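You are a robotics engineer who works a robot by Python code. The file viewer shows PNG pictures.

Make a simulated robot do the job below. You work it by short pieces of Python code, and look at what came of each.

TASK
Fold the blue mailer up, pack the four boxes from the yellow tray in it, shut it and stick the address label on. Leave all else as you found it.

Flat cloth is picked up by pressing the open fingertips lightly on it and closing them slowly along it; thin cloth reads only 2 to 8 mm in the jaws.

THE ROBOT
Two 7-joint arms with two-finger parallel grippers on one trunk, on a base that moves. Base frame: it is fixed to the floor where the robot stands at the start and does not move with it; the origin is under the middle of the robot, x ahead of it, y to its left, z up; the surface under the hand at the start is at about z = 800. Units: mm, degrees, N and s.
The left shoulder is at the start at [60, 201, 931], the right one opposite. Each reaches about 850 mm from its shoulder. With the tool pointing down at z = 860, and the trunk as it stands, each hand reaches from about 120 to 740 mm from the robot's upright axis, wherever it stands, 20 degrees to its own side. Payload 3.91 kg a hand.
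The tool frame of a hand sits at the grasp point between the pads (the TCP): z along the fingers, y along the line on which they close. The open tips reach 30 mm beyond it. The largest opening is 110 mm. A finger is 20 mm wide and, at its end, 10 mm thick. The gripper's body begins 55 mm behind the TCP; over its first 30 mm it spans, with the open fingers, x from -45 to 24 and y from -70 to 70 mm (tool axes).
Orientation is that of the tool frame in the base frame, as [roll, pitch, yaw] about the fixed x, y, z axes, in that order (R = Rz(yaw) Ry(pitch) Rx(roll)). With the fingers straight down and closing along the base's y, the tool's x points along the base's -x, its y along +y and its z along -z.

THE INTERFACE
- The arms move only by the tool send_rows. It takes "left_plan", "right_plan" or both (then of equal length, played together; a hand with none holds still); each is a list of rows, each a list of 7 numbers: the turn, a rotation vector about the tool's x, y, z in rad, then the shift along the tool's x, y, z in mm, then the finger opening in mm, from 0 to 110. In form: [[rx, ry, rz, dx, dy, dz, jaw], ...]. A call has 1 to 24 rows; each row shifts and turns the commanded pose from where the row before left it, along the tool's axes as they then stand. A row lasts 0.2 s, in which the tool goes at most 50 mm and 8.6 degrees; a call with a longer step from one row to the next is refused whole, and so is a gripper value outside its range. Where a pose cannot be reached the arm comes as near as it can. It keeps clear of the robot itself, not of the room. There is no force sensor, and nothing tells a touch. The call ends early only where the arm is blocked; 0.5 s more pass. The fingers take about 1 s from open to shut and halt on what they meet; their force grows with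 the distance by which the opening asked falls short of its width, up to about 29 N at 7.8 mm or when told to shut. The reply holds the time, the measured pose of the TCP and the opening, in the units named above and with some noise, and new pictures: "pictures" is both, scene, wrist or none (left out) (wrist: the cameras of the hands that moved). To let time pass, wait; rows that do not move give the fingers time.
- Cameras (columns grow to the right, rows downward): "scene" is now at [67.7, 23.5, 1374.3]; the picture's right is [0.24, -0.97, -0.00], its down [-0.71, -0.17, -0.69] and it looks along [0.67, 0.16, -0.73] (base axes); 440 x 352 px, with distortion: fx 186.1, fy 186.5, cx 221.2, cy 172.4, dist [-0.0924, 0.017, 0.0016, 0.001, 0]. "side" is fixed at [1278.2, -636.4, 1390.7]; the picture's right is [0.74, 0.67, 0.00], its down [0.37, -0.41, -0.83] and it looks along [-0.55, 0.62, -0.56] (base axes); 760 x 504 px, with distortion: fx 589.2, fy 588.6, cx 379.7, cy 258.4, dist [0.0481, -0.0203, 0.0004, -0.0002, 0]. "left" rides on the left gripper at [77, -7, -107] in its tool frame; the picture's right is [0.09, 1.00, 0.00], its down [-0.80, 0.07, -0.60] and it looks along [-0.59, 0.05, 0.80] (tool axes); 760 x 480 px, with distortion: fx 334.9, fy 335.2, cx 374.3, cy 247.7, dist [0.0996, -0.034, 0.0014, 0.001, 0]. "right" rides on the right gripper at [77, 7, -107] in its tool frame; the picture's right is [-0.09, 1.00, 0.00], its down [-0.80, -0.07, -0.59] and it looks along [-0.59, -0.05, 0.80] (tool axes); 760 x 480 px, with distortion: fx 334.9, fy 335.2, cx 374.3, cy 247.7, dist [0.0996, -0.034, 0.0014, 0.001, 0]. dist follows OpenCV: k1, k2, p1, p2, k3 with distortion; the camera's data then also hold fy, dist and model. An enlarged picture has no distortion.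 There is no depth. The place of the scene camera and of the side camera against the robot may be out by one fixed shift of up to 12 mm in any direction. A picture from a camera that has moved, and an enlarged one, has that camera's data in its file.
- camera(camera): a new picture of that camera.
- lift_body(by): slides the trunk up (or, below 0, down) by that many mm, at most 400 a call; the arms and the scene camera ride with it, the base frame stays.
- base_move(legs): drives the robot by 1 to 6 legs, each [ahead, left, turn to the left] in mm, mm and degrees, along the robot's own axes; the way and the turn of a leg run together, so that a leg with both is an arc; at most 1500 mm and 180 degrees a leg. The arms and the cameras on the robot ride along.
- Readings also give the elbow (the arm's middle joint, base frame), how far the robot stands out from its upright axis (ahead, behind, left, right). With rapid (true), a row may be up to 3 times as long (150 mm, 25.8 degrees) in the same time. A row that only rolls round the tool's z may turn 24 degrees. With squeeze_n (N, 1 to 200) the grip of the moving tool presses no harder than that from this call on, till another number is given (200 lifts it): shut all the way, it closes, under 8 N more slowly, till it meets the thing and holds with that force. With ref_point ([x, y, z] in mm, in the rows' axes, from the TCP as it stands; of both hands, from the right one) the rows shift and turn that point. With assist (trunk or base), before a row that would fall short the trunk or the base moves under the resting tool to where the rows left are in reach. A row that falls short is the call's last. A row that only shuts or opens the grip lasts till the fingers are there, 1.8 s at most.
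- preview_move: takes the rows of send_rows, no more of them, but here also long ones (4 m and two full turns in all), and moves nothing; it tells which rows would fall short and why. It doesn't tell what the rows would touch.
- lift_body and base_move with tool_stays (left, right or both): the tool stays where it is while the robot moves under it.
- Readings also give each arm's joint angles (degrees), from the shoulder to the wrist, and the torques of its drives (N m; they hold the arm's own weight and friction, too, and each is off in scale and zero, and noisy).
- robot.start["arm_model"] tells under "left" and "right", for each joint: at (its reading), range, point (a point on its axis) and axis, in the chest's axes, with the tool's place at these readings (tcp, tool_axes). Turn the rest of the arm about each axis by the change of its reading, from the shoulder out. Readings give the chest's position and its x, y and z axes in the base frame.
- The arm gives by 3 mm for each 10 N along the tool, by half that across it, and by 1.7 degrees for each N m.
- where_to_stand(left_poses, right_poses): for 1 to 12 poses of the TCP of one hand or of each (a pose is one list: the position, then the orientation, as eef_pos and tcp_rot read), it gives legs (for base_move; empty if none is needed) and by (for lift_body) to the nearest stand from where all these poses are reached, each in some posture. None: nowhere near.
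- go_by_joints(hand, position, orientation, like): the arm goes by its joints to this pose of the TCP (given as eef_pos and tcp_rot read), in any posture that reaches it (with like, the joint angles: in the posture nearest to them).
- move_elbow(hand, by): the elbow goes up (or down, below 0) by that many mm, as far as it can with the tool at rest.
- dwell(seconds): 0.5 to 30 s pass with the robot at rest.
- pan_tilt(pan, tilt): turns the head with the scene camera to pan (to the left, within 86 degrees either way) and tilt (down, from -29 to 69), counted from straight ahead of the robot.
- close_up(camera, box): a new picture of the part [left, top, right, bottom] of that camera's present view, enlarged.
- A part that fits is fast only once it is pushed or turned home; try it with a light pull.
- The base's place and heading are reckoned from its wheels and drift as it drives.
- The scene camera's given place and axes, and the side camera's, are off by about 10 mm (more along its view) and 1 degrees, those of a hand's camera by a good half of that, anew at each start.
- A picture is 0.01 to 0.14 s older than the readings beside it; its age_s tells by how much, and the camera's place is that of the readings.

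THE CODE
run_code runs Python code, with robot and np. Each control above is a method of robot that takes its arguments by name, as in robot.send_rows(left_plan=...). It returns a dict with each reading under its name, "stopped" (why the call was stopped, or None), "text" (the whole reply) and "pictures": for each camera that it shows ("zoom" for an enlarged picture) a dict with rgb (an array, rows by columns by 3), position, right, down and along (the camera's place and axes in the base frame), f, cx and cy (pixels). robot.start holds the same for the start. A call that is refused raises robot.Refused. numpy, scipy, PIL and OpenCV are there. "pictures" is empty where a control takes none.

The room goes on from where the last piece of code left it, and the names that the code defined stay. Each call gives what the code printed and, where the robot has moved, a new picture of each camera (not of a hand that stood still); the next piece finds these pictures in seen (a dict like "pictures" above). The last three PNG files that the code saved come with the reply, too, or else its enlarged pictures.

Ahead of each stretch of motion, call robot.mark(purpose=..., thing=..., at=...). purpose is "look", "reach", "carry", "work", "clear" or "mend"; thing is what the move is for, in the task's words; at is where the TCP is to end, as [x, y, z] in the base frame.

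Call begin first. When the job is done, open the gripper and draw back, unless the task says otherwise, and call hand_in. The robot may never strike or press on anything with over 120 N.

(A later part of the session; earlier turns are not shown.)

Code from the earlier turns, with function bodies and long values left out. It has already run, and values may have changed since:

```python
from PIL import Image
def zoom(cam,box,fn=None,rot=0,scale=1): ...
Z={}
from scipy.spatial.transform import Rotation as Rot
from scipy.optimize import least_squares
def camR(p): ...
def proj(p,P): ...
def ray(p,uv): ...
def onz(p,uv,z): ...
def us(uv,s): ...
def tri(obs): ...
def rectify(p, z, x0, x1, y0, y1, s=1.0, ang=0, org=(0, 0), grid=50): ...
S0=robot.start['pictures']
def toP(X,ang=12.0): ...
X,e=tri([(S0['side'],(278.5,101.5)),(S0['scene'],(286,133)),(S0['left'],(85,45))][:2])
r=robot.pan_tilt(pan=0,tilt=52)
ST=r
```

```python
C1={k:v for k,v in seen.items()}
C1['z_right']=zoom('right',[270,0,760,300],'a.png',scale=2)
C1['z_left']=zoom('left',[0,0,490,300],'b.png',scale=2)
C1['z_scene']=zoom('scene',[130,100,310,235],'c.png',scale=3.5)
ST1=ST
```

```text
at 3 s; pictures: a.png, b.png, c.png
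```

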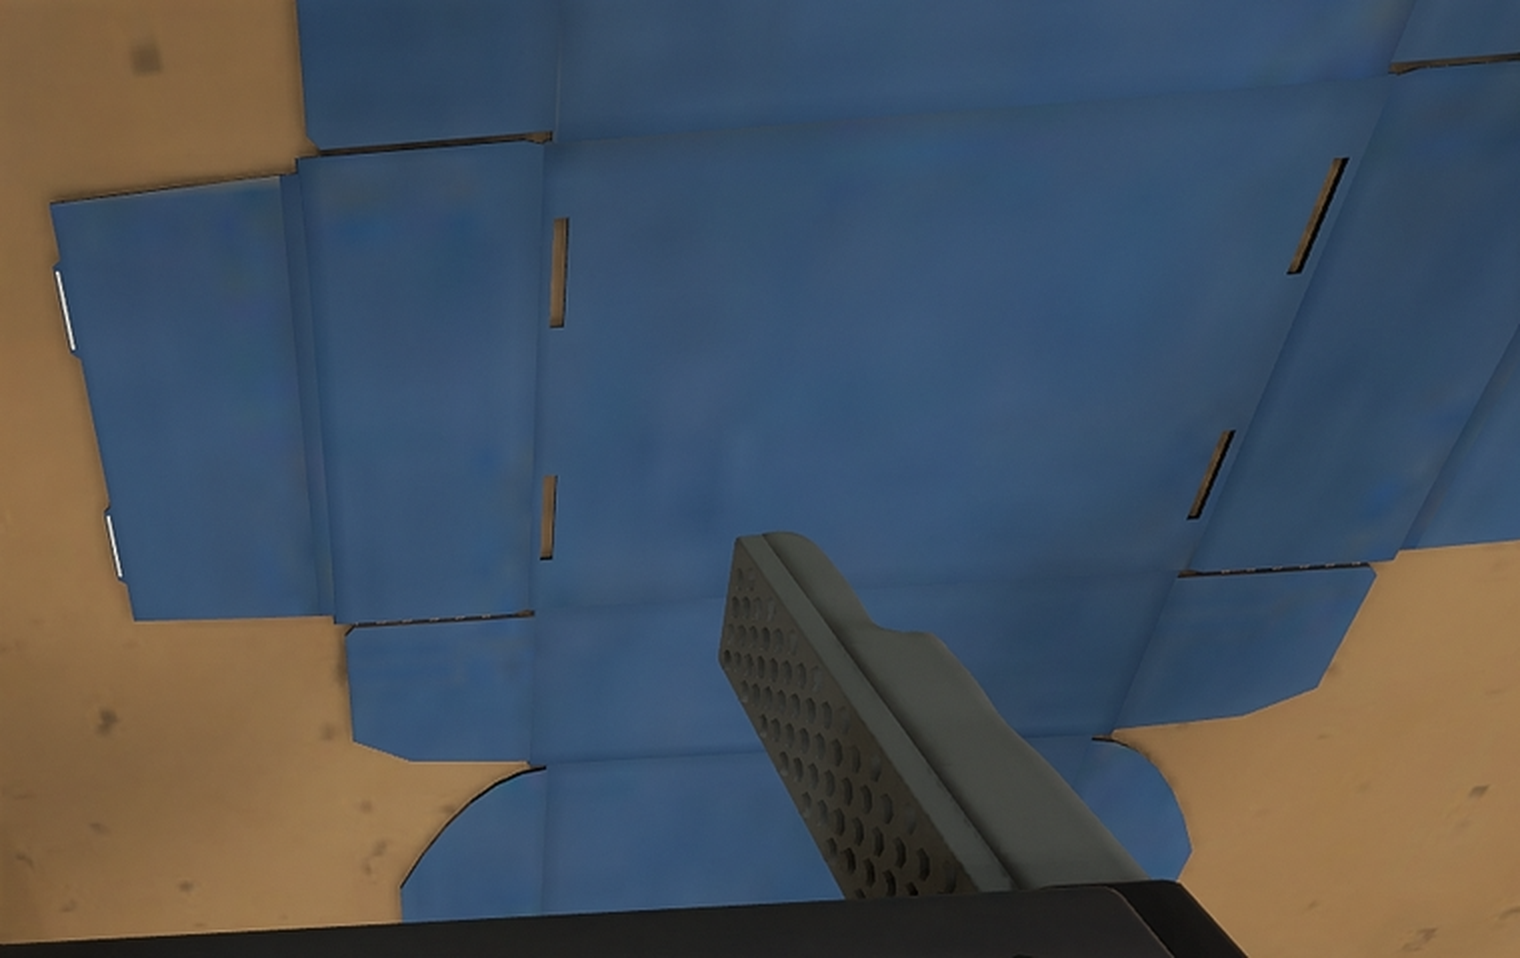

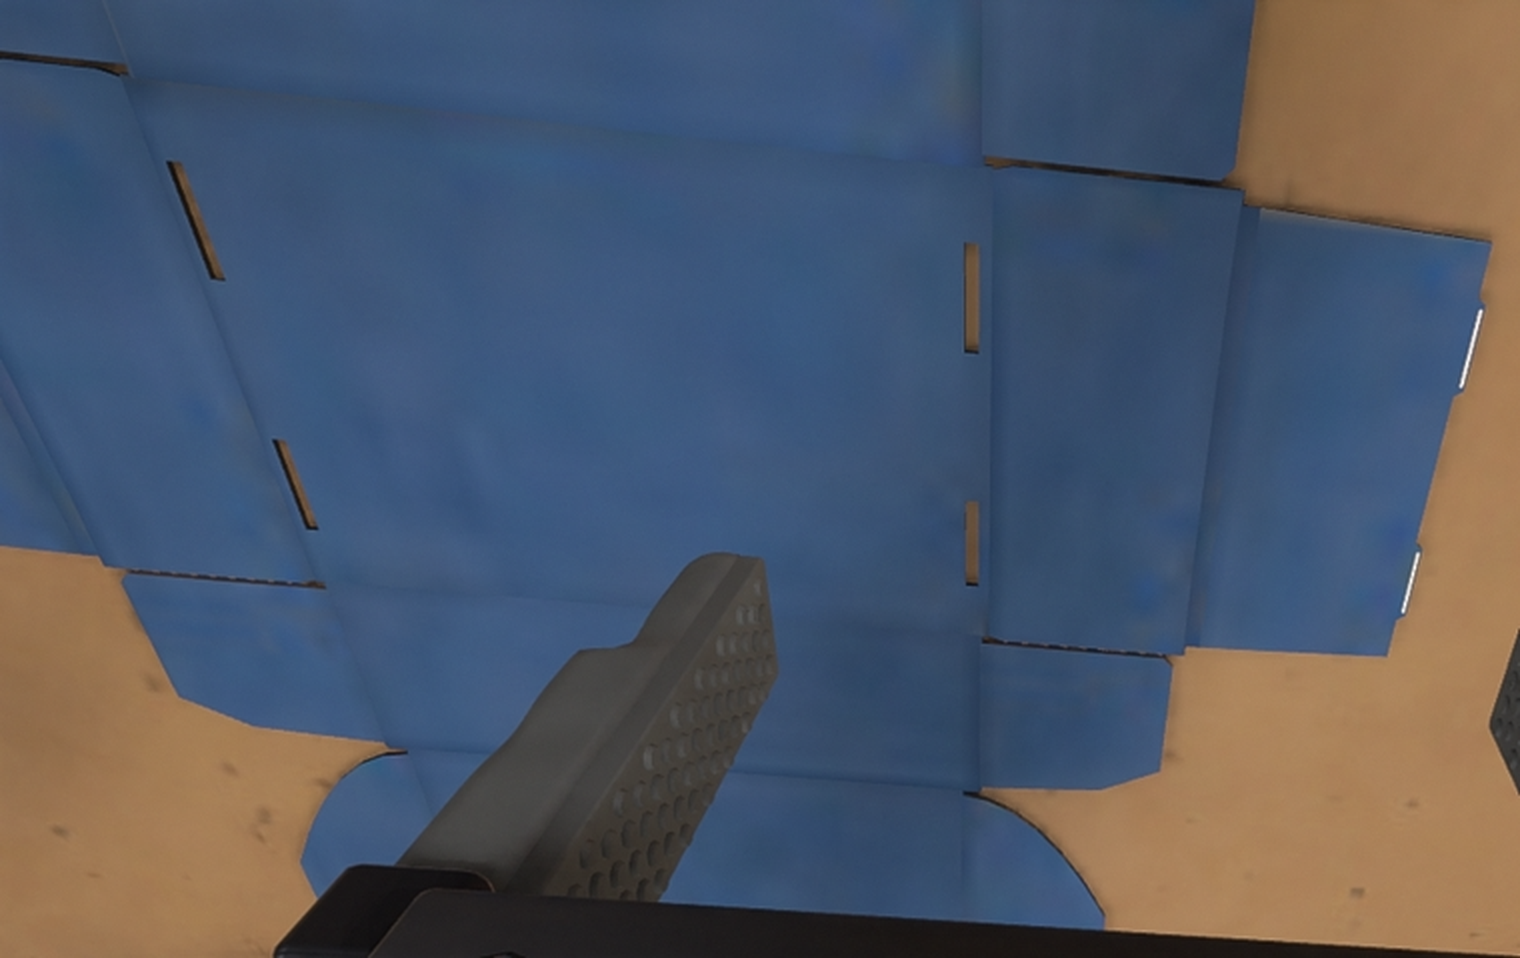

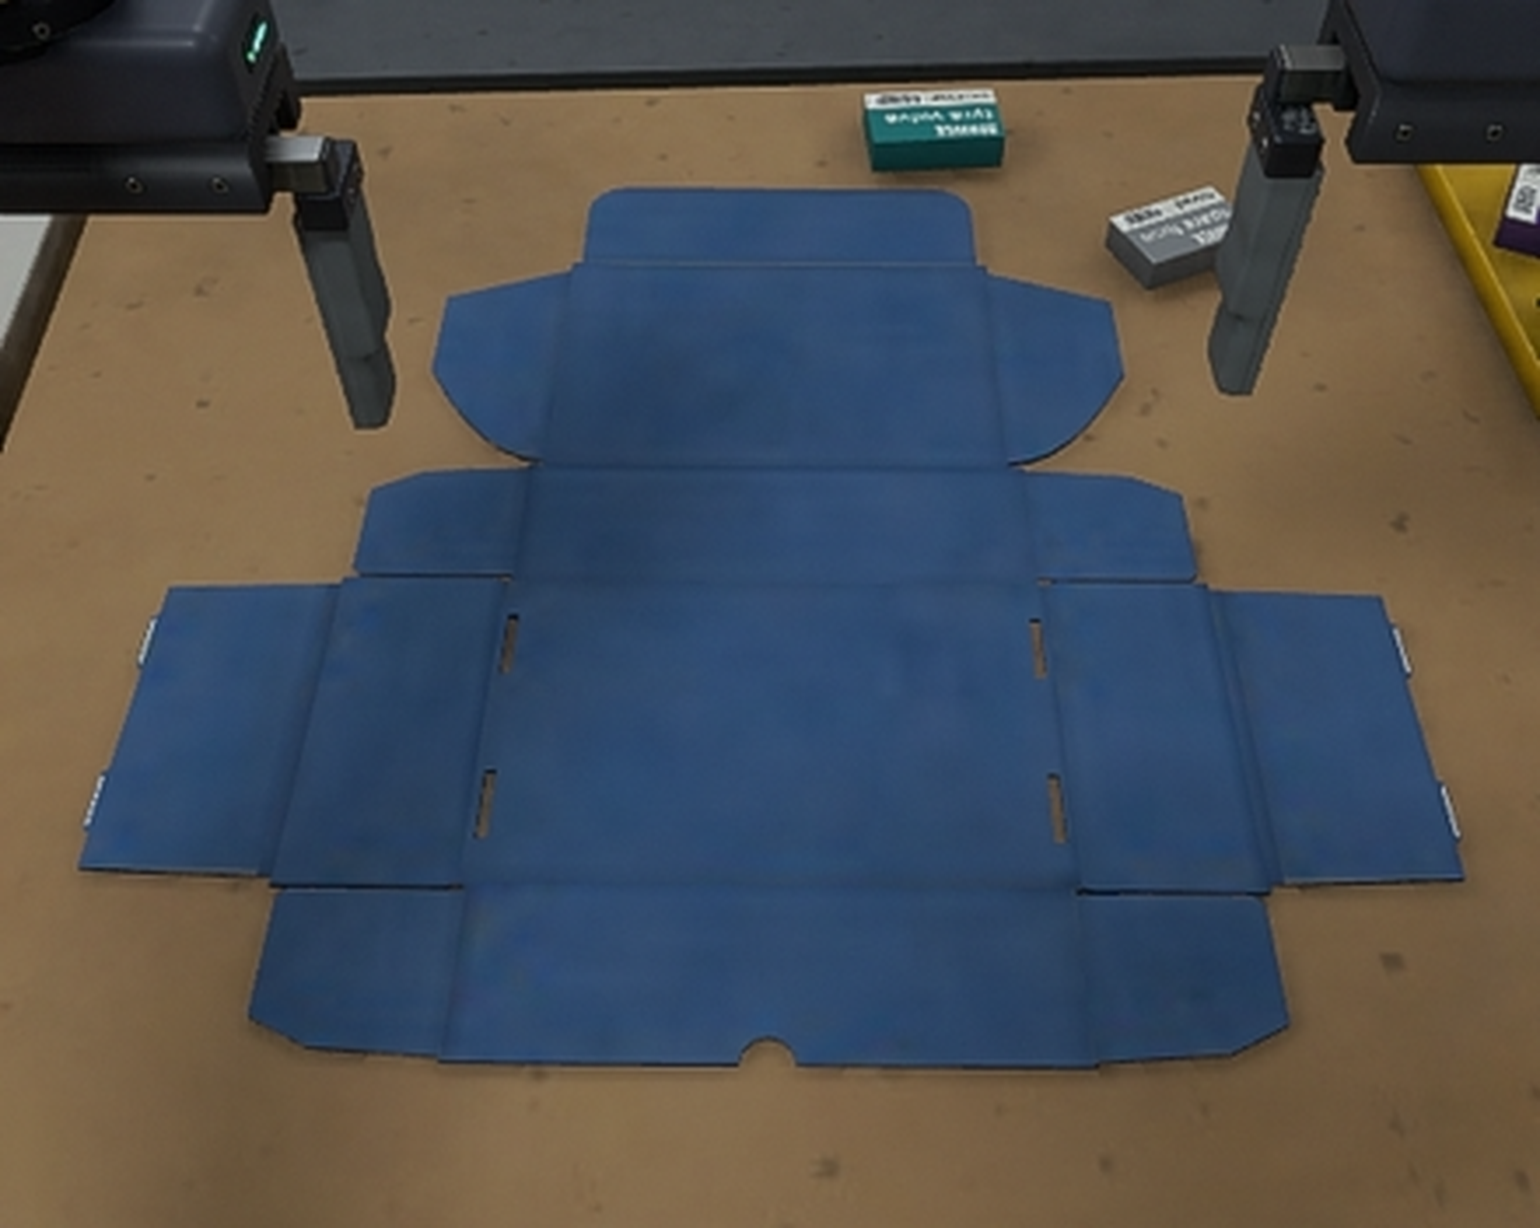

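```python
VIEWS={}  # name -> (pic, camera name, epoch, scale)
OBS=[]    # (view, point, uv)
def addview(name,p,cam,ep,s,d):
    VIEWS[name]=(p,cam,ep)
    global OBS
    OBS=[o for o in OBS if o[0]!=name]
    for k,uv in d.items(): OBS.append((name,k,us(uv,s)))
addview('r1',C1['z_right'],'right',1,2,dict(
 sRnn=(561.5,218),sRnf=(556.5,327.5),sRfn=(550.5,476),sRff=(546,560),
 sLnn=(1342,158),sLnf=(1294,274),sLfn=(1229,431),sLff=(1193,519),
 iRn=(51,204),iRf=(134,620),oRn=(297,159),oRf=(335,624),oLf=(1394,559),
 eRf_t=(354,741),eRf_c=(410,761),eLf_t=(1318,688),eLf_c=(1246,715),wRn=(402,888),wLn=(1192,852),
 spot1=(146,59),spot2=(107,720),spot3=(1479,791)))
addview('l1',C1['z_left'],'left',1,2,dict(
 sRnn=(174,161),sRnf=(218,280),sRfn=(279.5,439),sRff=(312,529.5),
 sLnn=(972,243),sLnf=(971.5,353),sLfn=(972,502),sLff=(971.5,585.5),
 iLn=(1491,242),iLf=(1387,656),oLn=(1244,190),oLf=(1184,655),oRf=(104,566),
 eRf_t=(180,697),eRf_c=(251,725),eLf_t=(1160,771),eLf_c=(1103,789),wRn=(301,861),wLn=(1104,915),
 spot3=(1357,892)))
addview('s1',C1['z_scene'],'scene',1,3.5,dict(
 sRnn=(1060.5,842),sRnf=(1053,773.5),sRfn=(1041,678),sRff=(1035,618.5),
 sLnn=(481,838),sLnf=(490,769.5),sLfn=(505.5,673),sLff=(514,614),
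 iRn=(1463,878),iRf=(1381,597),iLn=(79,867),iLf=(169,588),oRn=(1270,891),oRf=(1206,586),oLn=(271,884),oLf=(344,578),
 eRf_t=(1182,495),eRf_c=(1131,477),eLf_t=(371,490),eLf_c=(423,473),wRn=(1124,374),wRf=(1110,302),wLn=(433,366),wLf=(447,297),
 eRn_t=(1289,1023),eRn_c=(1232,1053),eLn_t=(249,1017),eLn_c=(305,1046),fR=(1098,1065),fL=(439,1060),nR=(796,1063),nL=(740,1063),
 lR=(987,267),lL=(574,265),spot1=(1392,961),spot2=(1400,521),spot3=(202,403),spot4=(824,1167)))
addview('d0',Z['side'],'side',0,2,dict(
 sRnn=(306,482),sRnf=(366,496),sRfn=(465,522),sRff=(531,537.5),sLnn=(548,307),sLnf=(605,318.5),sLfn=(696,339),sLff=(756,350.5),
 iRn=(69,621),iRf=(371,707),iLn=(660,207),iLf=(906,254),oRn=(162,543),oRf=(483,629),oLn=(582,250),
 eRf_t=(609,657),eRf_c=(664,640),eLf_t=(966,351),eLf_c=(962,328),wRn=(822,692),wRf=(957,726),wLn=(1115,374),wLf=(1229,397),
 eRn_t=(63,511),eRn_c=(74,483),eLn_t=(491,233),eLn_c=(452,241),fR=(127,443),nR=(254,358),nL=(281,345),lR=(1088,674),lL=(1251,463),spot1=(54,570),spot2=(449,769)))
addview('s0',Z['scene'],'scene',0,3,dict(
 sRnn=(913,708),sRnf=(922,654),sRfn=(937,573),sRff=(944,525),sLnn=(420,695),sLnf=(443,640),sLfn=(480,562),sLff=(501,513),
 iRn=(1254,747),iRf=(1248,514),iLn=(71,711),iLf=(218,486),oRn=(1084,754),oLn=(229,728),oLf=(368,481),eLf_t=(413,409),eLf_c=(459,396),wLn=(496,314),wLf=(525,256),
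 eRn_t=(1068,866),eRn_c=(1011,888),eLn_t=(175,834),eLn_c=(218,863),fR=(890,895),fL=(326,878),nR=(632,888),nL=(583,886),spot1=(1174,815),spot2=(1284,454),spot3=(296,338),spot4=(631,974)))
addview('l0',Z['left'],'left',0,2,dict(
 sRnn=(821,235),sRnf=(823,295),sRfn=(827,379),sRff=(830,425),sLnn=(1315,162),sLnf=(1290,232),sLfn=(1255,327),sLff=(1237,380),
 iRn=(516,239),iRf=(590,468),eRf_t=(725,529),eRf_c=(761,540),eLf_t=(1334,476),eLf_c=(1283,495),wLn=(1259,577),eRn_t=(643,76),eRn_c=(691,36),spot1=(565,153),spot2=(579,524),spot3=(1457,531)))
CAMS=['left','right','scene','side']
def corr(p,c,dr=None):
    # c: 6 numbers (shift mm, turn deg) in camera axes; dr: (x,y,yaw) base drift
    R=camR(p); q=dict(p)
    pos=p['position']+R.T@c[:3]
    R2=Rot.from_rotvec(np.radians(c[3:])).as_matrix().T@R
    if dr is not None:
        Q=Rot.from_euler('z',dr[2],degrees=True).as_matrix()
        pos=Q@pos+np.array([dr[0],dr[1],0]); R2=R2@Q.T
    q['position']=pos; q['right'],q['down'],q['along']=R2
    return q
def ba(extra=None,verbose=True):
    names=sorted({o[1] for o in OBS if sum(1 for u in OBS if u[1]==o[1])>=2})
    idx={n:i for i,n in enumerate(names)}
    X0=np.array([tri([(VIEWS[o[0]][0],o[2]) for o in OBS if o[1]==n])[0] for n in names])
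    byv={v:([idx[o[1]] for o in OBS if o[0]==v and o[1] in idx],np.array([o[2] for o in OBS if o[0]==v and o[1] in idx])) for v in VIEWS}
    vn=list(VIEWS)
    def unpack(x): return x[:24].reshape(4,6),x[24:27],x[27],x[28:28+6*len(vn)].reshape(-1,6),x[28+6*len(vn):].reshape(-1,3)
    sig=np.array([[3,3,4,.5,.5,.5]]*2+[[9,9,12,.8,.8,.8]]*2)
    def cams(x):
        c,dr,zt,nz,X=unpack(x)
        return {v:corr(corr(p,c[CAMS.index(cam)],dr if (ep==0 and cam!='side') else None),nz[vn.index(v)]) for v,(p,cam,ep) in VIEWS.items()}
    def f(x):
        c,dr,zt,nz,X=unpack(x); out=[(c/sig).ravel(),dr/np.array([5,5,.5]),(nz/np.array([.4,.4,.4,.06,.06,.06])).ravel()]
        for v,q in cams(x).items():
            ii,uv=byv[v]; out.append(((proj(q,X[ii])-uv)/0.5).ravel())
        out.append([(X[i,2]-zt-3)/0.2 for n,i in idx.items() if n[0]=='s' and n[1] in 'RL'])
        out.append([(X[i,2]-zt)/0.5 for n,i in idx.items() if n.startswith('spot')])
        if extra: out.append(extra(c,zt,X,idx))
        return np.concatenate(out)
    x0=np.r_[np.zeros(27),802,np.zeros(6*len(vn)),X0.ravel()]
    s=least_squares(f,x0,loss='soft_l1',f_scale=1.5)
    c,dr,zt,nz,X=unpack(s.x)
    cov=np.linalg.inv(s.jac.T@s.jac); sd=np.sqrt(np.diag(cov))
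    if verbose:
        print('cams',np.round(c,2),'drift',dr,'table',zt,'+-',sd[27], 'pt sd',sd[-3:])
        for v,q in cams(s.x).items():
            ii,uv=byv[v]; e=np.linalg.norm(proj(q,X[ii])-uv,axis=1); print(v,'rms %.2f'%np.sqrt((e**2).mean()),[(names[ii[j]],round(e[j],1)) for j in np.where(e>1.2)[0]])
    return dict(zip(CAMS,c)),zt,dict(zip(names,X))
CC,ZT,PT=ba()
def frame():
    global WO,WR,WANG
    S=np.array([PT[k] for k in PT if k[0]=='s' and k[1] in 'RL']); WO=S.mean(0); WO[2]=ZT
    d=np.mean([PT[k] for k in PT if k.startswith('sL')],0)-np.mean([PT[k] for k in PT if k.startswith('sR')],0)
    WANG=np.degrees(np.arctan2(-d[0],d[1])); WR=Rot.from_euler('z',WANG,degrees=True).as_matrix()
    print('W',WO,WANG)
def toW(X): return (np.array(X,float)-WO)@WR
def frW(X): return np.array(X,float)@WR.T+WO
frame()
for k in PT: print(k,toW(PT[k]))
```

```text
cams [[  1.3  -0.3  -7.2   0.   -0.2   0. ]
 [  1.8   2.4   1.6  -0.1  -0.   -0.8]
 [  2.7   1.9   8.6  -0.6   0.2  -0.1]
 [-12.8  17.3   8.9   0.2   0.    0.4]] drift [-2.6 -6.2 -0.2] table 793.5457121767611 +- 4.573003838573722 pt sd [4.4 3.  4.6]
r1 rms 0.40 []
l1 rms 0.73 [('eLf_t', np.float64(1.8)), ('eLf_c', np.float64(1.7)), ('wLn', np.float64(1.6))]
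s1 rms 0.41 []
d0 rms 2.23 [('eLf_t', np.float64(9.8)), ('eLf_c', np.float64(8.1)), ('eLn_c', np.float64(1.3))]
s0 rms 0.42 []
l0 rms 0.71 [('eLf_c', np.float64(2.1)), ('spot3', np.float64(1.4))]
W [460.3 344.3 793.5] 11.642072526449816
eLf_c [151.2 177.3   5.1]
eLf_t [142.6 204.4   0.5]
eLn_c [-152.6  178.6    2.6]
eLn_t [-140.3  203.2    2.4]
eRf_c [ 153.3 -178.8    3. ]
eRf_t [ 140.9 -202.9    2.9]
eRn_c [-153.4 -177.7    3.2]
eRn_t [-141.1 -202.8    2.5]
fL [-158.3  126.4    1.7]
fR [-158.6 -126.2    2.1]
iLf [ 75.9 287.8   2.4]
iLn [-75.7 287.4   2.3]
iRf [  75.3 -288.     3. ]
iRn [ -76.1 -287.6    2.4]
lL [319.1 117.2   1.6]
lR [ 319.5 -118.5    2.9]
nL [-158.4   11.     1.9]
nR [-159.5  -11.4    3.1]
oLf [ 83.1 206.5   2.1]
oLn [-83.1 206.4   2.3]
oRf [  82.9 -206.8    2.6]
oRn [ -83.2 -206.5    2.3]
sLff [ 60.2 122.    3. ]
sLfn [ 26.4 122.    2.9]
sLnf [-26.4 122.1   3. ]
sLnn [-60.2 122.1   3. ]
sRff [  60.3 -122.3    3.1]
sRfn [  26.3 -122.1    2.9]
sRnf [ -26.4 -122.1    3. ]
sRnn [ -60.2 -121.9    2.9]
spot1 [-113.  -249.9    0.2]
spot2 [ 124.6 -309.8    0.1]
spot3 [204.  302.7  -0.1]
spot4 [-197.4  -20.9    0. ]
wLf [288.2 185.1   2.7]
wLn [229.8 184.7   2.7]
wRf [ 287.9 -185.3    3.1]
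wRn [ 229.2 -185.5    2.4]
at 3 s; pictures: none, as the robot has not moved
```

```python
from scipy.spatial.transform import Slerp
def nrm(v): v=np.array(v,float); return v/np.linalg.norm(v)
def ori(z,x):
    z=nrm(z); x=np.array(x,float); x=nrm(x-z*(x@z)); return np.c_[x,np.cross(z,x),z]
def sd(a): return np.sin(np.radians(a))
def cd(a): return np.cos(np.radians(a))
def Rax(ax,a): return Rot.from_rotvec(nrm(ax)*np.radians(a)).as_matrix()
def meas(r,h):
    return toW(r[h+'_eef_pos']),WR.T@Rot.from_euler('xyz',r[h+'_tcp_rot'],degrees=True).as_matrix(),r[h+'_gripper_width']
CMD={}  # base frame
def sync(r,h,jaw=None):
    CMD[h]=(np.array(r[h+'_eef_pos'],float),Rot.from_euler('xyz',r[h+'_tcp_rot'],degrees=True).as_matrix(),CMD[h][2] if jaw is None else jaw)
def cur(h):
    p,R,j=CMD[h]; return toW(p),WR.T@R,j
def at(P,R,jaw,off=(0,0,30)):
    # pose whose tool point off lies at P
    return (np.array(P,float)-R@np.array(off,float),R,float(jaw))
def pad(P,R,jaw,side=-1,up=0): return at(P,R,jaw,(0,side*jaw/2,30-up))
def ang(A,B): return np.degrees(np.linalg.norm(Rot.from_matrix(A.T@B).as_rotvec()))
def path(keys,n=None,v=35,w=7,ease=True,smooth=False):
    # keys: poses (p,R,jaw), first is the present one; returns n poses
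    from scipy.interpolate import PchipInterpolator,interp1d
    c=[0]
    for a,b in zip(keys[:-1],keys[1:]): c.append(c[-1]+max(np.linalg.norm(b[0]-a[0])/v,ang(a[1],b[1])/w,abs(a[2]-b[2])/40,1e-3))
    c=np.array(c); T=c[-1]
    if n is None: n=max(1,int(np.ceil(T*(1.2 if ease else 1)-1e-6)))
    u=np.arange(1,n+1)/n
    if ease and n>=4:
        k=np.minimum(1,np.minimum((np.arange(n)+1)/2.2,(n-np.arange(n))/2.2)); u=np.cumsum(k)/k.sum()
    t=np.clip(u*T,0,T)
    Pk=np.array([np.r_[k[0],k[2]] for k in keys])
    P=(PchipInterpolator(c,Pk) if smooth and len(keys)>2 else interp1d(c,Pk,axis=0))(t)
    Rs=Slerp(c,Rot.from_matrix([k[1] for k in keys]))(t).as_matrix()
    return [(P[i,:3],Rs[i],float(np.clip(P[i,3],0,110))) for i in range(n)]
def rows_of(h,poses,start=None):
    p,R,j=start or cur(h); out=[]
    for q,Q,k in poses:
        out.append([float(a) for a in np.r_[Rot.from_matrix(R.T@Q).as_rotvec(),R.T@(q-p),k]]); p,R=q,Q
    return out
def report(r,hs=('left','right')):
    for h in hs:
        p,R,j=meas(r,h); q,Q,k=cur(h)
        print(h,'tcp',p,'err',p-q,'rot err',np.degrees(Rot.from_matrix(R@Q.T).as_rotvec()),'jaw',j,'q',np.round(r[h+'_joint angles']).astype(int),'tau',np.array(r[h+'_joint torques']))
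    print('t',r['time'],'chest z',r['chest position'][2],'stopped',r['stopped'])
def prev(L=None,R=None):
    kw={}
    n=max(len(L or []),len(R or []))
    for h,P in (('left',L),('right',R)):
        if P:
            P=list(P)+[P[-1]]*(n-len(P))
            if n>24: P=[P[i] for i in np.unique(np.linspace(0,n-1,24).round().astype(int))]
            kw[h+'_plan']=rows_of(h,P)
    print('preview',n,robot.preview_move(**kw)['text'])
LOG=[]
def go(L=None,R=None,pictures='none',**kw):
    global ST
    n=max(len(L or []),len(R or []))
    PP={h:list(P)+[P[-1]]*(n-len(P)) for h,P in (('left',L),('right',R)) if P}
    for i in range(0,n,24):
        a={h+'_plan':rows_of(h,P[i:i+24]) for h,P in PP.items()}
        r=robot.send_rows(pictures=pictures,**a,**kw); ST=r
        for h,P in PP.items():
            q=P[i:i+24][-1]; CMD[h]=(frW(q[0]),WR@q[1],q[2])
        LOG.append((r['time'],dict(CMD),{k:v for k,v in r.items() if k!='pictures'}))
        if r['stopped']:
            print('STOPPED',r['stopped']); print(r['text']); break
    report(r)
    return r
def mark(purpose,thing,p): robot.mark(purpose=purpose,thing=thing,at=[round(float(a),1) for a in frW(p)])
sync(ST1,'left',110); sync(ST1,'right',110)
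print(cur('left'),cur('right'))
RH=ori((sd(12),0,-cd(12)),(-1,0,0))
def LF(th): return ori((sd(th),0,-cd(th)),(0,1,0))
gR=at((5,-58,35),RH,90); gL=pad((-170,62,35),LF(5),50)
PL=path([cur('left'),gL],n=16); PR=path([cur('right'),gR],n=16)
prev(PL,PR)
```

```text
(array([-52.5, 180.4, 275.8]), array([[-1., -0., -0.],
       [-0.,  1., -0.],
       [ 0.,  0., -1.]]), 110) (array([ -55.3, -193. ,  295.7]), array([[-1., -0., -0.],
       [-0.,  1., -0.],
       [ 0., -0., -1.]]), 110)
preview 16 every row is in reach
at 3 s; pictures: scene, side
```

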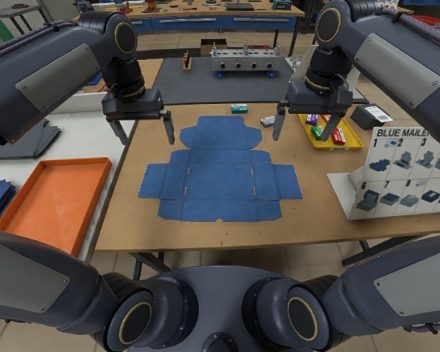

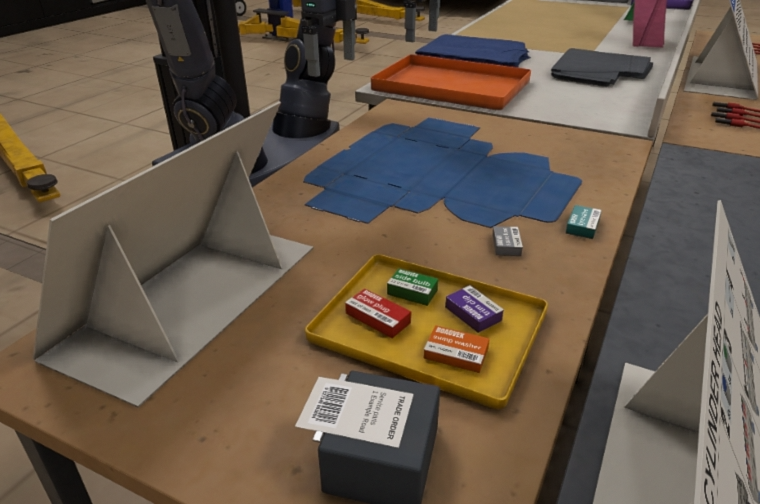

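```python
mark('reach','blue mailer front wall',gL[0])
r=go(PL[:10],PR[:10])
def snap(): 
    return {c:robot.camera(camera=c)['pictures'][c] for c in CAMS}
C2=snap(); ST2=r
```

```text
left tcp [-113.5  105.7  144.7] err [-0.5  0.6  1.6] rot err [-0.   0.1  0.1] jaw 72.2 q [-21  10  11 113 -23  68 -15] tau [-2.7 -6.3  2.1 -5.2 -0.   0.1  0.1]
right tcp [ -21.4 -108.   149.1] err [-0.5 -0.8  0.5] rot err [ 0.  -0.   0.1] jaw 97.2 q [-16  19  12 100 -28  66  38] tau [-3.  -8.5  2.3 -6.6 -0.1  0.   0.1]
t 6.7 chest z 931.0 stopped None
at 7 s; pictures: scene, right, left, side
```

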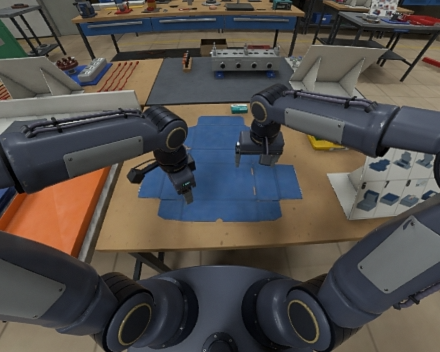

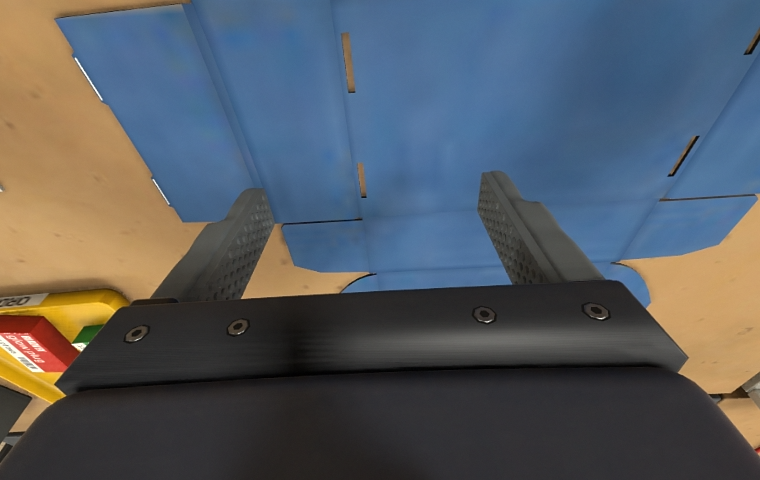

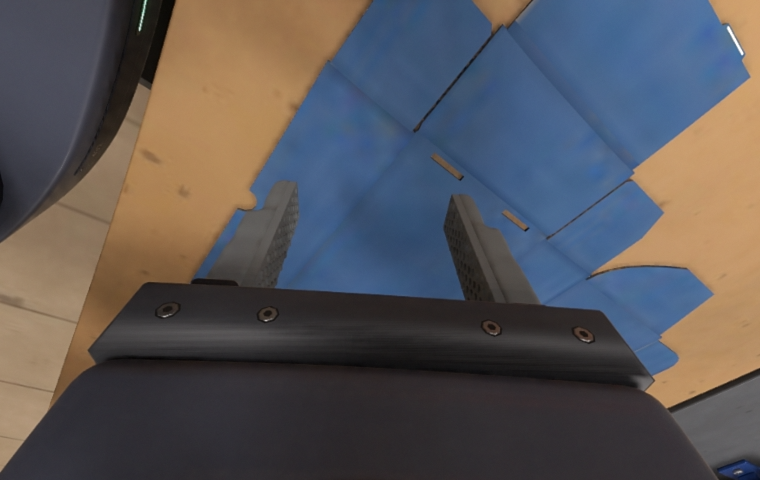

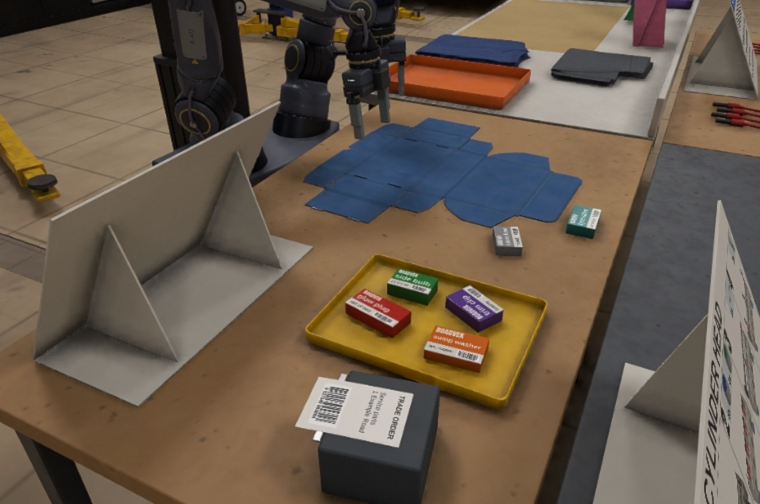

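```python
def big(p,fn,s=2,box=None):
    im=Image.fromarray(p['rgb'])
    im=im.resize((int(im.width*s),int(im.height*s)),Image.LANCZOS); im.save(fn)
C2['z_right']=zoom('right',[40,0,760,300],'a.png',scale=2)
C2['z_left']=zoom('left',[130,0,760,330],'b.png',scale=2)
```

```text
at 7 s; pictures: a.png, b.png
```

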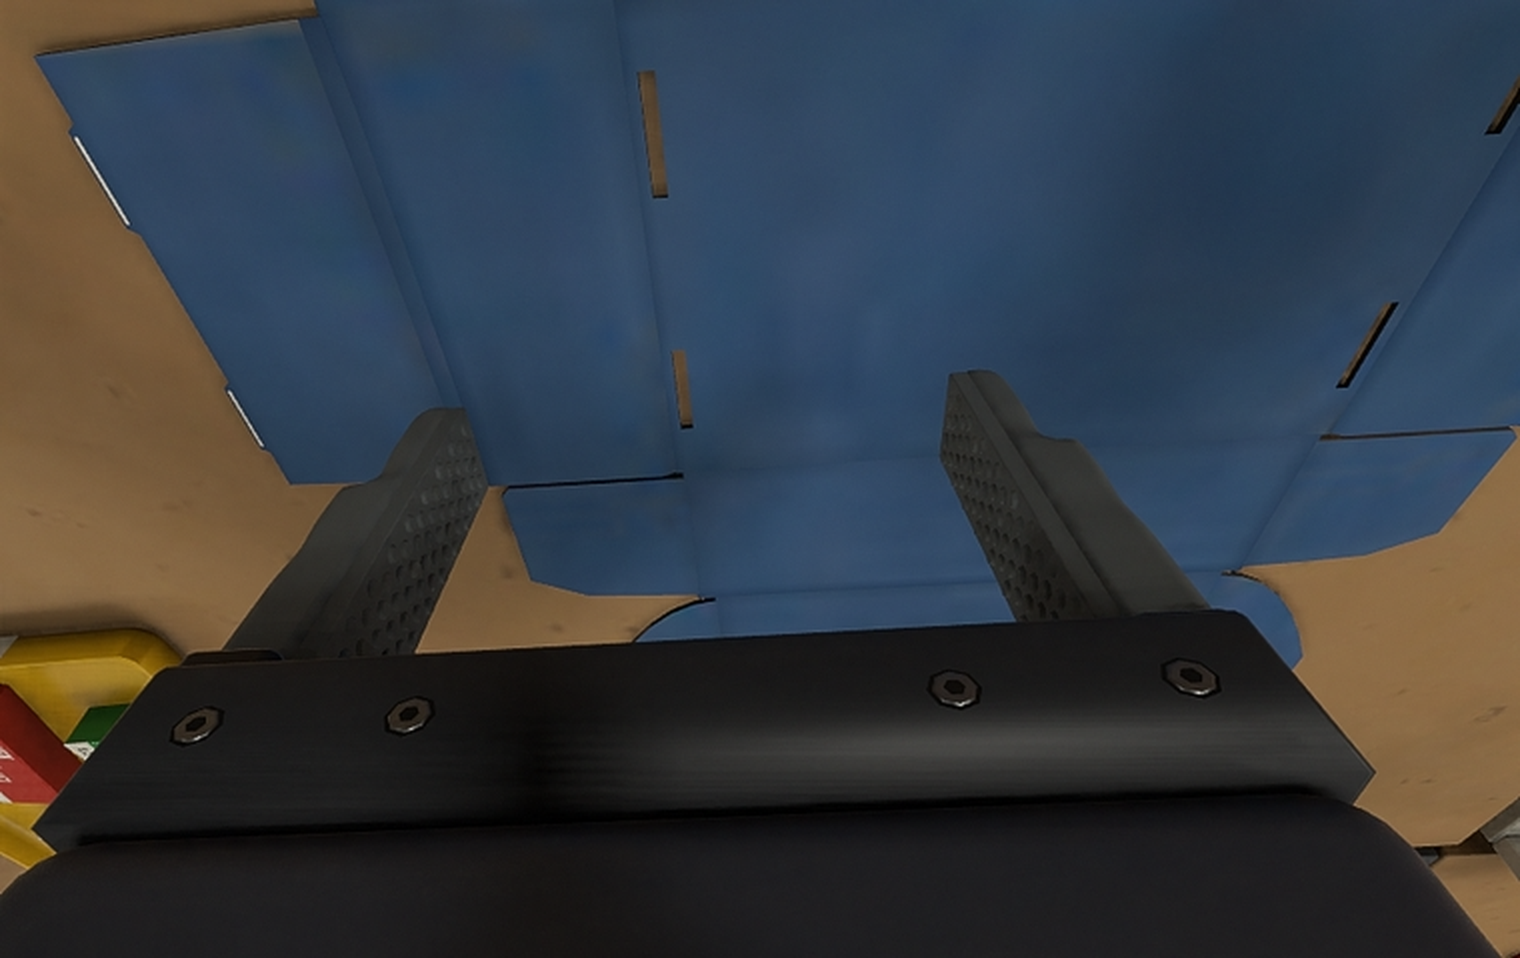

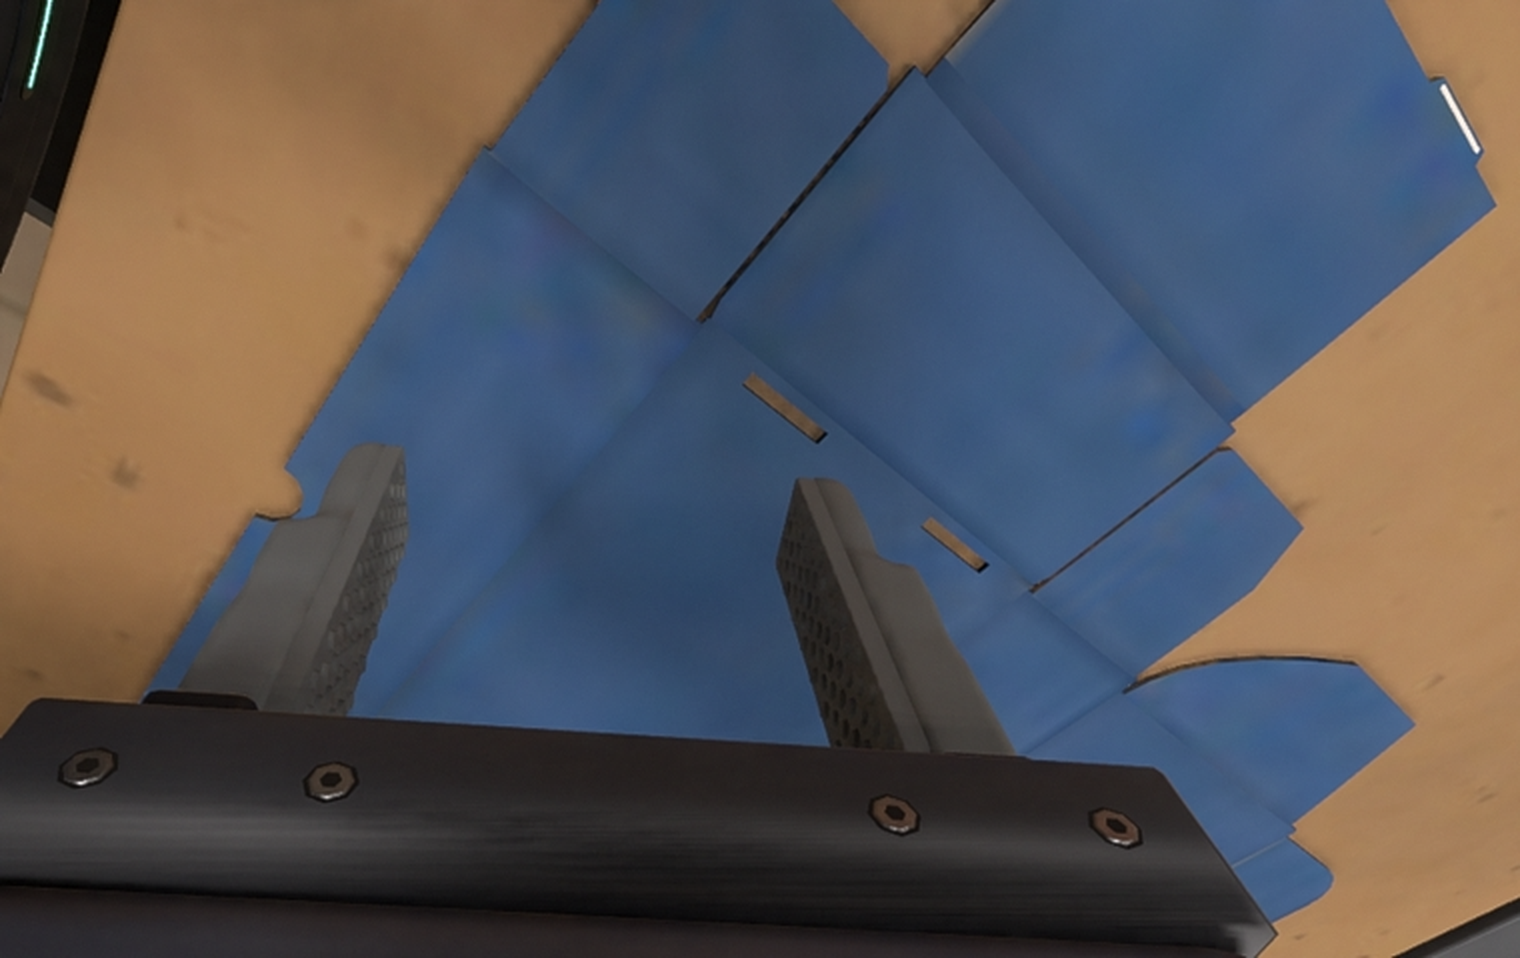

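```python
OBS=[o for o in OBS if not(o[0]=='d0' and o[1] in('eLf_t','eLf_c'))]
addview('r2',C2['z_right'],'right',1,2,dict(sRnn=(646,71.5),sRnf=(660,197.5),sRfn=(679,351),sRff=(686.5,428.5),sLnf=(1493,133.5),sLfn=(1392,302.5),sLff=(1343,387.5),
  iRn=(35,57),iRf=(290,484),eRf_t=(531,580),eRf_c=(586,595),eLf_t=(1441,533),eLf_c=(1368,554),wLn=(1302,656)))
addview('l2',C2['z_left'],'left',1,2,dict(sLnn=(748,379),sLnf=(823,438.5),sLfn=(926,522),sLff=(984,569),fL=(484,148),nL=(285,467),nR=(255,516),oLn=(915,66),oLf=(1236,430),iLf=(1496,206),
  eLf_t=(1303,528),eLf_c=(1254,590),wLn=(1356,664),wLf=(1415,724),lL=(1296,829),spot4=(124,473)))
def tool_cam(p,r,h):
    T=np.array(r[h+'_eef_pos']);R=Rot.from_euler('xyz',r[h+'_tcp_rot'],degrees=True).as_matrix()
    q=dict(p); q['position']=R.T@(p['position']-T)
    for k in('right','down','along'): q[k]=R.T@p[k]
    return q
for h in('left','right'):
    q=tool_cam(C2['z_'+h],ST2,h); print(h,q['position'],np.round(camR(q),4).tolist())
TOBS=[('right',tool_cam(C2['z_right'],ST2,'right'),97.2,{(1,1):(951,374),(-1,1):(940,459),(1,-1):(465,408),(-1,-1):(487,487)},[(197,725),(409,716),(954,690),(1191,678)]),
      ('left',tool_cam(C2['z_left'],ST2,'left'),72.2,{(1,1):(797,479),(-1,1):(776,562),(1,-1):(403,448),(-1,-1):(408,532)},[(88,768),(330,781),(895,815),(1115,828)])]
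for h,q,j,tips,scr in TOBS:
    qc=corr(q,CC[h])
    print(h,[onz(qc,us(uv,2),30)[0] for uv in tips.values()])
    print([ (lambda d:qc['position']+d*(16-qc['position'][0])/d[0])(ray(qc,us(uv,2))[0]) for uv in scr])
CC,ZT,PT=ba(); frame()
for h,q,j,tips,scr in TOBS:
    qc=corr(q,CC[h])
    print(h,[onz(qc,us(uv,2),30)[0] for uv in tips.values()])
    print([ (lambda d:qc['position']+d*(16-qc['position'][0])/d[0])(ray(qc,us(uv,2))[0]) for uv in scr])
```

```text
left [  75.5   -8.4 -105. ] [[0.0886, 0.9961, -0.0004], [-0.8006, 0.071, -0.5949], [-0.5925, 0.0531, 0.8038]]
right [  78.     5.8 -107.5] [[-0.0866, 0.9962, 0.0006], [-0.8025, -0.0694, -0.5927], [-0.5904, -0.0518, 0.8055]]
right [array([10.6, 48. , 30. ]), array([-8.5, 47.9, 30. ]), array([ 10.3, -48.4,  30. ]), array([ -8.5, -48.8,  30. ])]
[array([ 16. , -52.3, -55.3]), array([ 16. , -29.2, -55.3]), array([ 16. ,  27. , -55.1]), array([ 16. ,  50.3, -55. ])]
left [array([10.2, 34.2, 30. ]), array([-8. , 34.1, 30. ]), array([ 10.1, -37.3,  30. ]), array([ -7.4, -37.2,  30. ])]
[array([ 16., -51., -54.]), array([ 16. , -28.3, -53.9]), array([ 16. ,  27.3, -53.9]), array([ 16. ,  50. , -53.8])]
cams [[  0.9   0.   -9.4   0.   -0.2   0.1]
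 [  4.1   1.1  -0.5  -0.2  -0.1  -0.6]
 [  1.6   1.1   9.1  -0.6   0.2  -0. ]
 [-15.8   9.2  20.1   0.2   0.1   0.4]] drift [-2.9 -3.8 -0.2] table 798.8259466534518 +- 2.766319922163647 pt sd [1.8 2.1 2.8]
r1 rms 0.35 []
l1 rms 0.43 []
s1 rms 0.41 []
d0 rms 0.55 [('eRf_c', np.float64(1.3)), ('eLn_c', np.float64(1.3)), ('nR', np.float64(1.4))]
s0 rms 0.44 []
l0 rms 0.63 [('eLf_c', np.float64(1.5)), ('spot3', np.float64(1.5))]
r2 rms 0.31 []
l2 rms 0.39 []
W [457.6 344.9 798.8] 11.57118197879736
right [array([12. , 50.8, 30. ]), array([-7.2, 50.6, 30. ]), array([ 11.9, -46.4,  30. ]), array([ -7.1, -46.8,  30. ])]
[array([ 16. , -52.2, -54.3]), array([ 16. , -28.2, -54.4]), array([ 16. ,  30. , -54.4]), array([ 16. ,  54. , -54.2])]
left [array([10.3, 34.4, 30. ]), array([-8.1, 34.3, 30. ]), array([ 10.3, -38. ,  30. ]), array([ -7.4, -38. ,  30. ])]
[array([ 16. , -52.2, -55. ]), array([ 16. , -29.1, -54.8]), array([ 16. ,  27.4, -54.9]), array([ 16. ,  50.4, -54.9])]
at 7 s; pictures: none, as the robot has not moved
```

```python
def extra(c,zt,X,idx):
    out=[];S=[]
    for h,q,j,tips,scr in TOBS:
        qc=corr(q,c[CAMS.index(h)])
        T={k:onz(qc,us(uv,2),30)[0] for k,uv in tips.items()}
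        out+=[(T[(1,1)][1]+T[(-1,1)][1])/2-j/2,(T[(1,-1)][1]+T[(-1,-1)][1])/2+j/2,np.mean([t[0] for t in T.values()])*0.7]
        s=np.array([(lambda d:qc['position']+d*(16-qc['position'][0])/d[0])(ray(qc,us(uv,2))[0]) for uv in scr]); S.append(s)
        out+=[s[0,1]+s[3,1],s[1,1]+s[2,1],s[0,2]-s[3,2]]
    out+=list((S[0]-S[1])[:,1:].ravel()*0.7)
    return np.array(out)/0.4
CC,ZT,PT=ba(extra); frame()
for h,q,j,tips,scr in TOBS:
    qc=corr(q,CC[h])
    print(h,qc['position'],[onz(qc,us(uv,2),30)[0] for uv in tips.values()])
    print([ (lambda d:qc['position']+d*(16-qc['position'][0])/d[0])(ray(qc,us(uv,2))[0]) for uv in scr])
for k in PT: print(k,toW(PT[k]),end='; ')
```

```text
cams [[  1.6   1.3  -9.7   0.   -0.1  -0. ]
 [  2.7   3.2   0.6  -0.2   0.1  -0.7]
 [  2.6  -0.3   8.   -0.6   0.1  -0.1]
 [-12.   10.9  14.2   0.2   0.    0.3]] drift [-1.8 -5.3 -0.2] table 798.4042111569119 +- 1.1257929466520193 pt sd [1.2 0.8 1.3]
r1 rms 0.35 []
l1 rms 0.44 []
s1 rms 0.41 []
d0 rms 0.54 [('eRf_c', np.float64(1.3)), ('eLn_c', np.float64(1.3)), ('nR', np.float64(1.3))]
s0 rms 0.44 []
l0 rms 0.64 [('eLf_c', np.float64(1.5)), ('spot3', np.float64(1.5))]
r2 rms 0.33 []
l2 rms 0.39 []
W [459.7 345.  798.4] 11.695938597144263
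right [  74.9    8.3 -108.9] [array([ 9.7, 49.6, 30. ]), array([-9.5, 49.4, 30. ]), array([  9.4, -47.8,  30. ]), array([ -9.6, -48.2,  30. ])]
[array([ 16. , -51.2, -56.7]), array([ 16. , -28.2, -56.8]), array([ 16. ,  27.9, -56.6]), array([ 16. ,  51.1, -56.5])]
left [  80.4   -7.3 -113.6] [array([ 9.1, 35.7, 30. ]), array([-9.4, 35.6, 30. ]), array([  9. , -37.2,  30. ]), array([ -8.9, -37.1,  30. ])]
[array([ 16. , -50.7, -56.7]), array([ 16. , -27.9, -56.5]), array([ 16. ,  28. , -56.5]), array([ 16. ,  50.8, -56.4])]
eLf_c [151.9 177.5   3.2]; eLf_t [139.7 201.6   3.4]; eLn_c [-151.8  177.7    2.4]; eLn_t [-139.6  202.3    2.2]; eRf_c [ 152.3 -177.9    3. ]; eRf_t [ 140.  -201.8    2.9]; eRn_c [-152.5 -176.9    3.1]; eRn_t [-140.3 -201.8    2.4]; fL [-157.9  125.1    2.7]; fR [-157.7 -125.7    2. ]; iLf [ 75.6 286.4   2.6]; iLn [-75.3 286.1   2.2]; iRf [  74.9 -286.4    3. ]; iRn [ -75.6 -286.2    2.5]; lL [317.5 117.5   1.9]; lR [ 317.7 -117.7    3. ]; nL [-157.8   10.9    1.8]; nR [-158.1  -11.1    2.6]; oLf [ 82.8 205.8   2. ]; oLn [-82.7 205.6   2. ]; oRf [  82.3 -205.6    2.6]; oRn [ -82.7 -205.5    2.2]; sLff [ 59.8 121.5   3.1]; sLfn [ 26.3 121.4   2.9]; sLnf [-26.2 121.6   3. ]; sLnn [-59.9 121.5   2.9]; sRff [  59.9 -121.7    3.1]; sRfn [  26.2 -121.4    2.9]; sRnf [ -26.3 -121.5    3. ]; sRnn [ -59.9 -121.4    2.9]; spot1 [-112.2 -248.6    0.2]; spot2 [ 123.8 -308.     0.1]; spot3 [203.  301.4   0.1]; spot4 [-197.2  -21.4    0.7]; wLf [286.7 184.3   2.8]; wLn [228.3 184.    2.4]; wRf [ 286.3 -184.1    3.3]; wRn [ 227.9 -184.4    2.5];
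at 7 s; pictures: none, as the robot has not moved
```

```python
gR=at((5,-58,16),RH,90); gL=pad((-165,62,12),LF(5),50)
PL=path([cur('left'),gL],n=8); PR=path([cur('right'),gR],n=8)
prev(PL,PR)
mark('reach','blue mailer front wall',gL[0])
r=go(PL,PR)
def cc(p,cam): return corr(p,CC[cam])
def wz(p,cam,uv,z,s=1): return toW(onz(cc(p,cam),us(uv,s),WO[2]+z))
def pw(p,cam,P): return proj(cc(p,cam),frW(P))
C3=snap(); ST3=r
C3['z_left']=zoom('left',[200,0,560,300],'a.png',scale=2)
```

```text
preview 8 every row is in reach
left tcp [-145.8   60.9   43.7] err [-3.1 -1.1 -0.4] rot err [-0.  -0.  -0.1] jaw 50.2 q [-23  20  15 126 -33  48 -29] tau [-2.9 -7.4  1.8 -4.2 -0.1  0.   0. ]
right tcp [ -2.7 -55.9  46. ] err [-1.4  2.1  0.7] rot err [-0.   0.1  0.1] jaw 90.3 q [-21  32   7 105 -38  48  53] tau [ -3.7 -10.5   2.5  -5.4  -0.1  -0.1   0.2]
t 9.5 chest z 931.0 stopped None
at 10 s; pictures: scene, right, left, side, a.png
```

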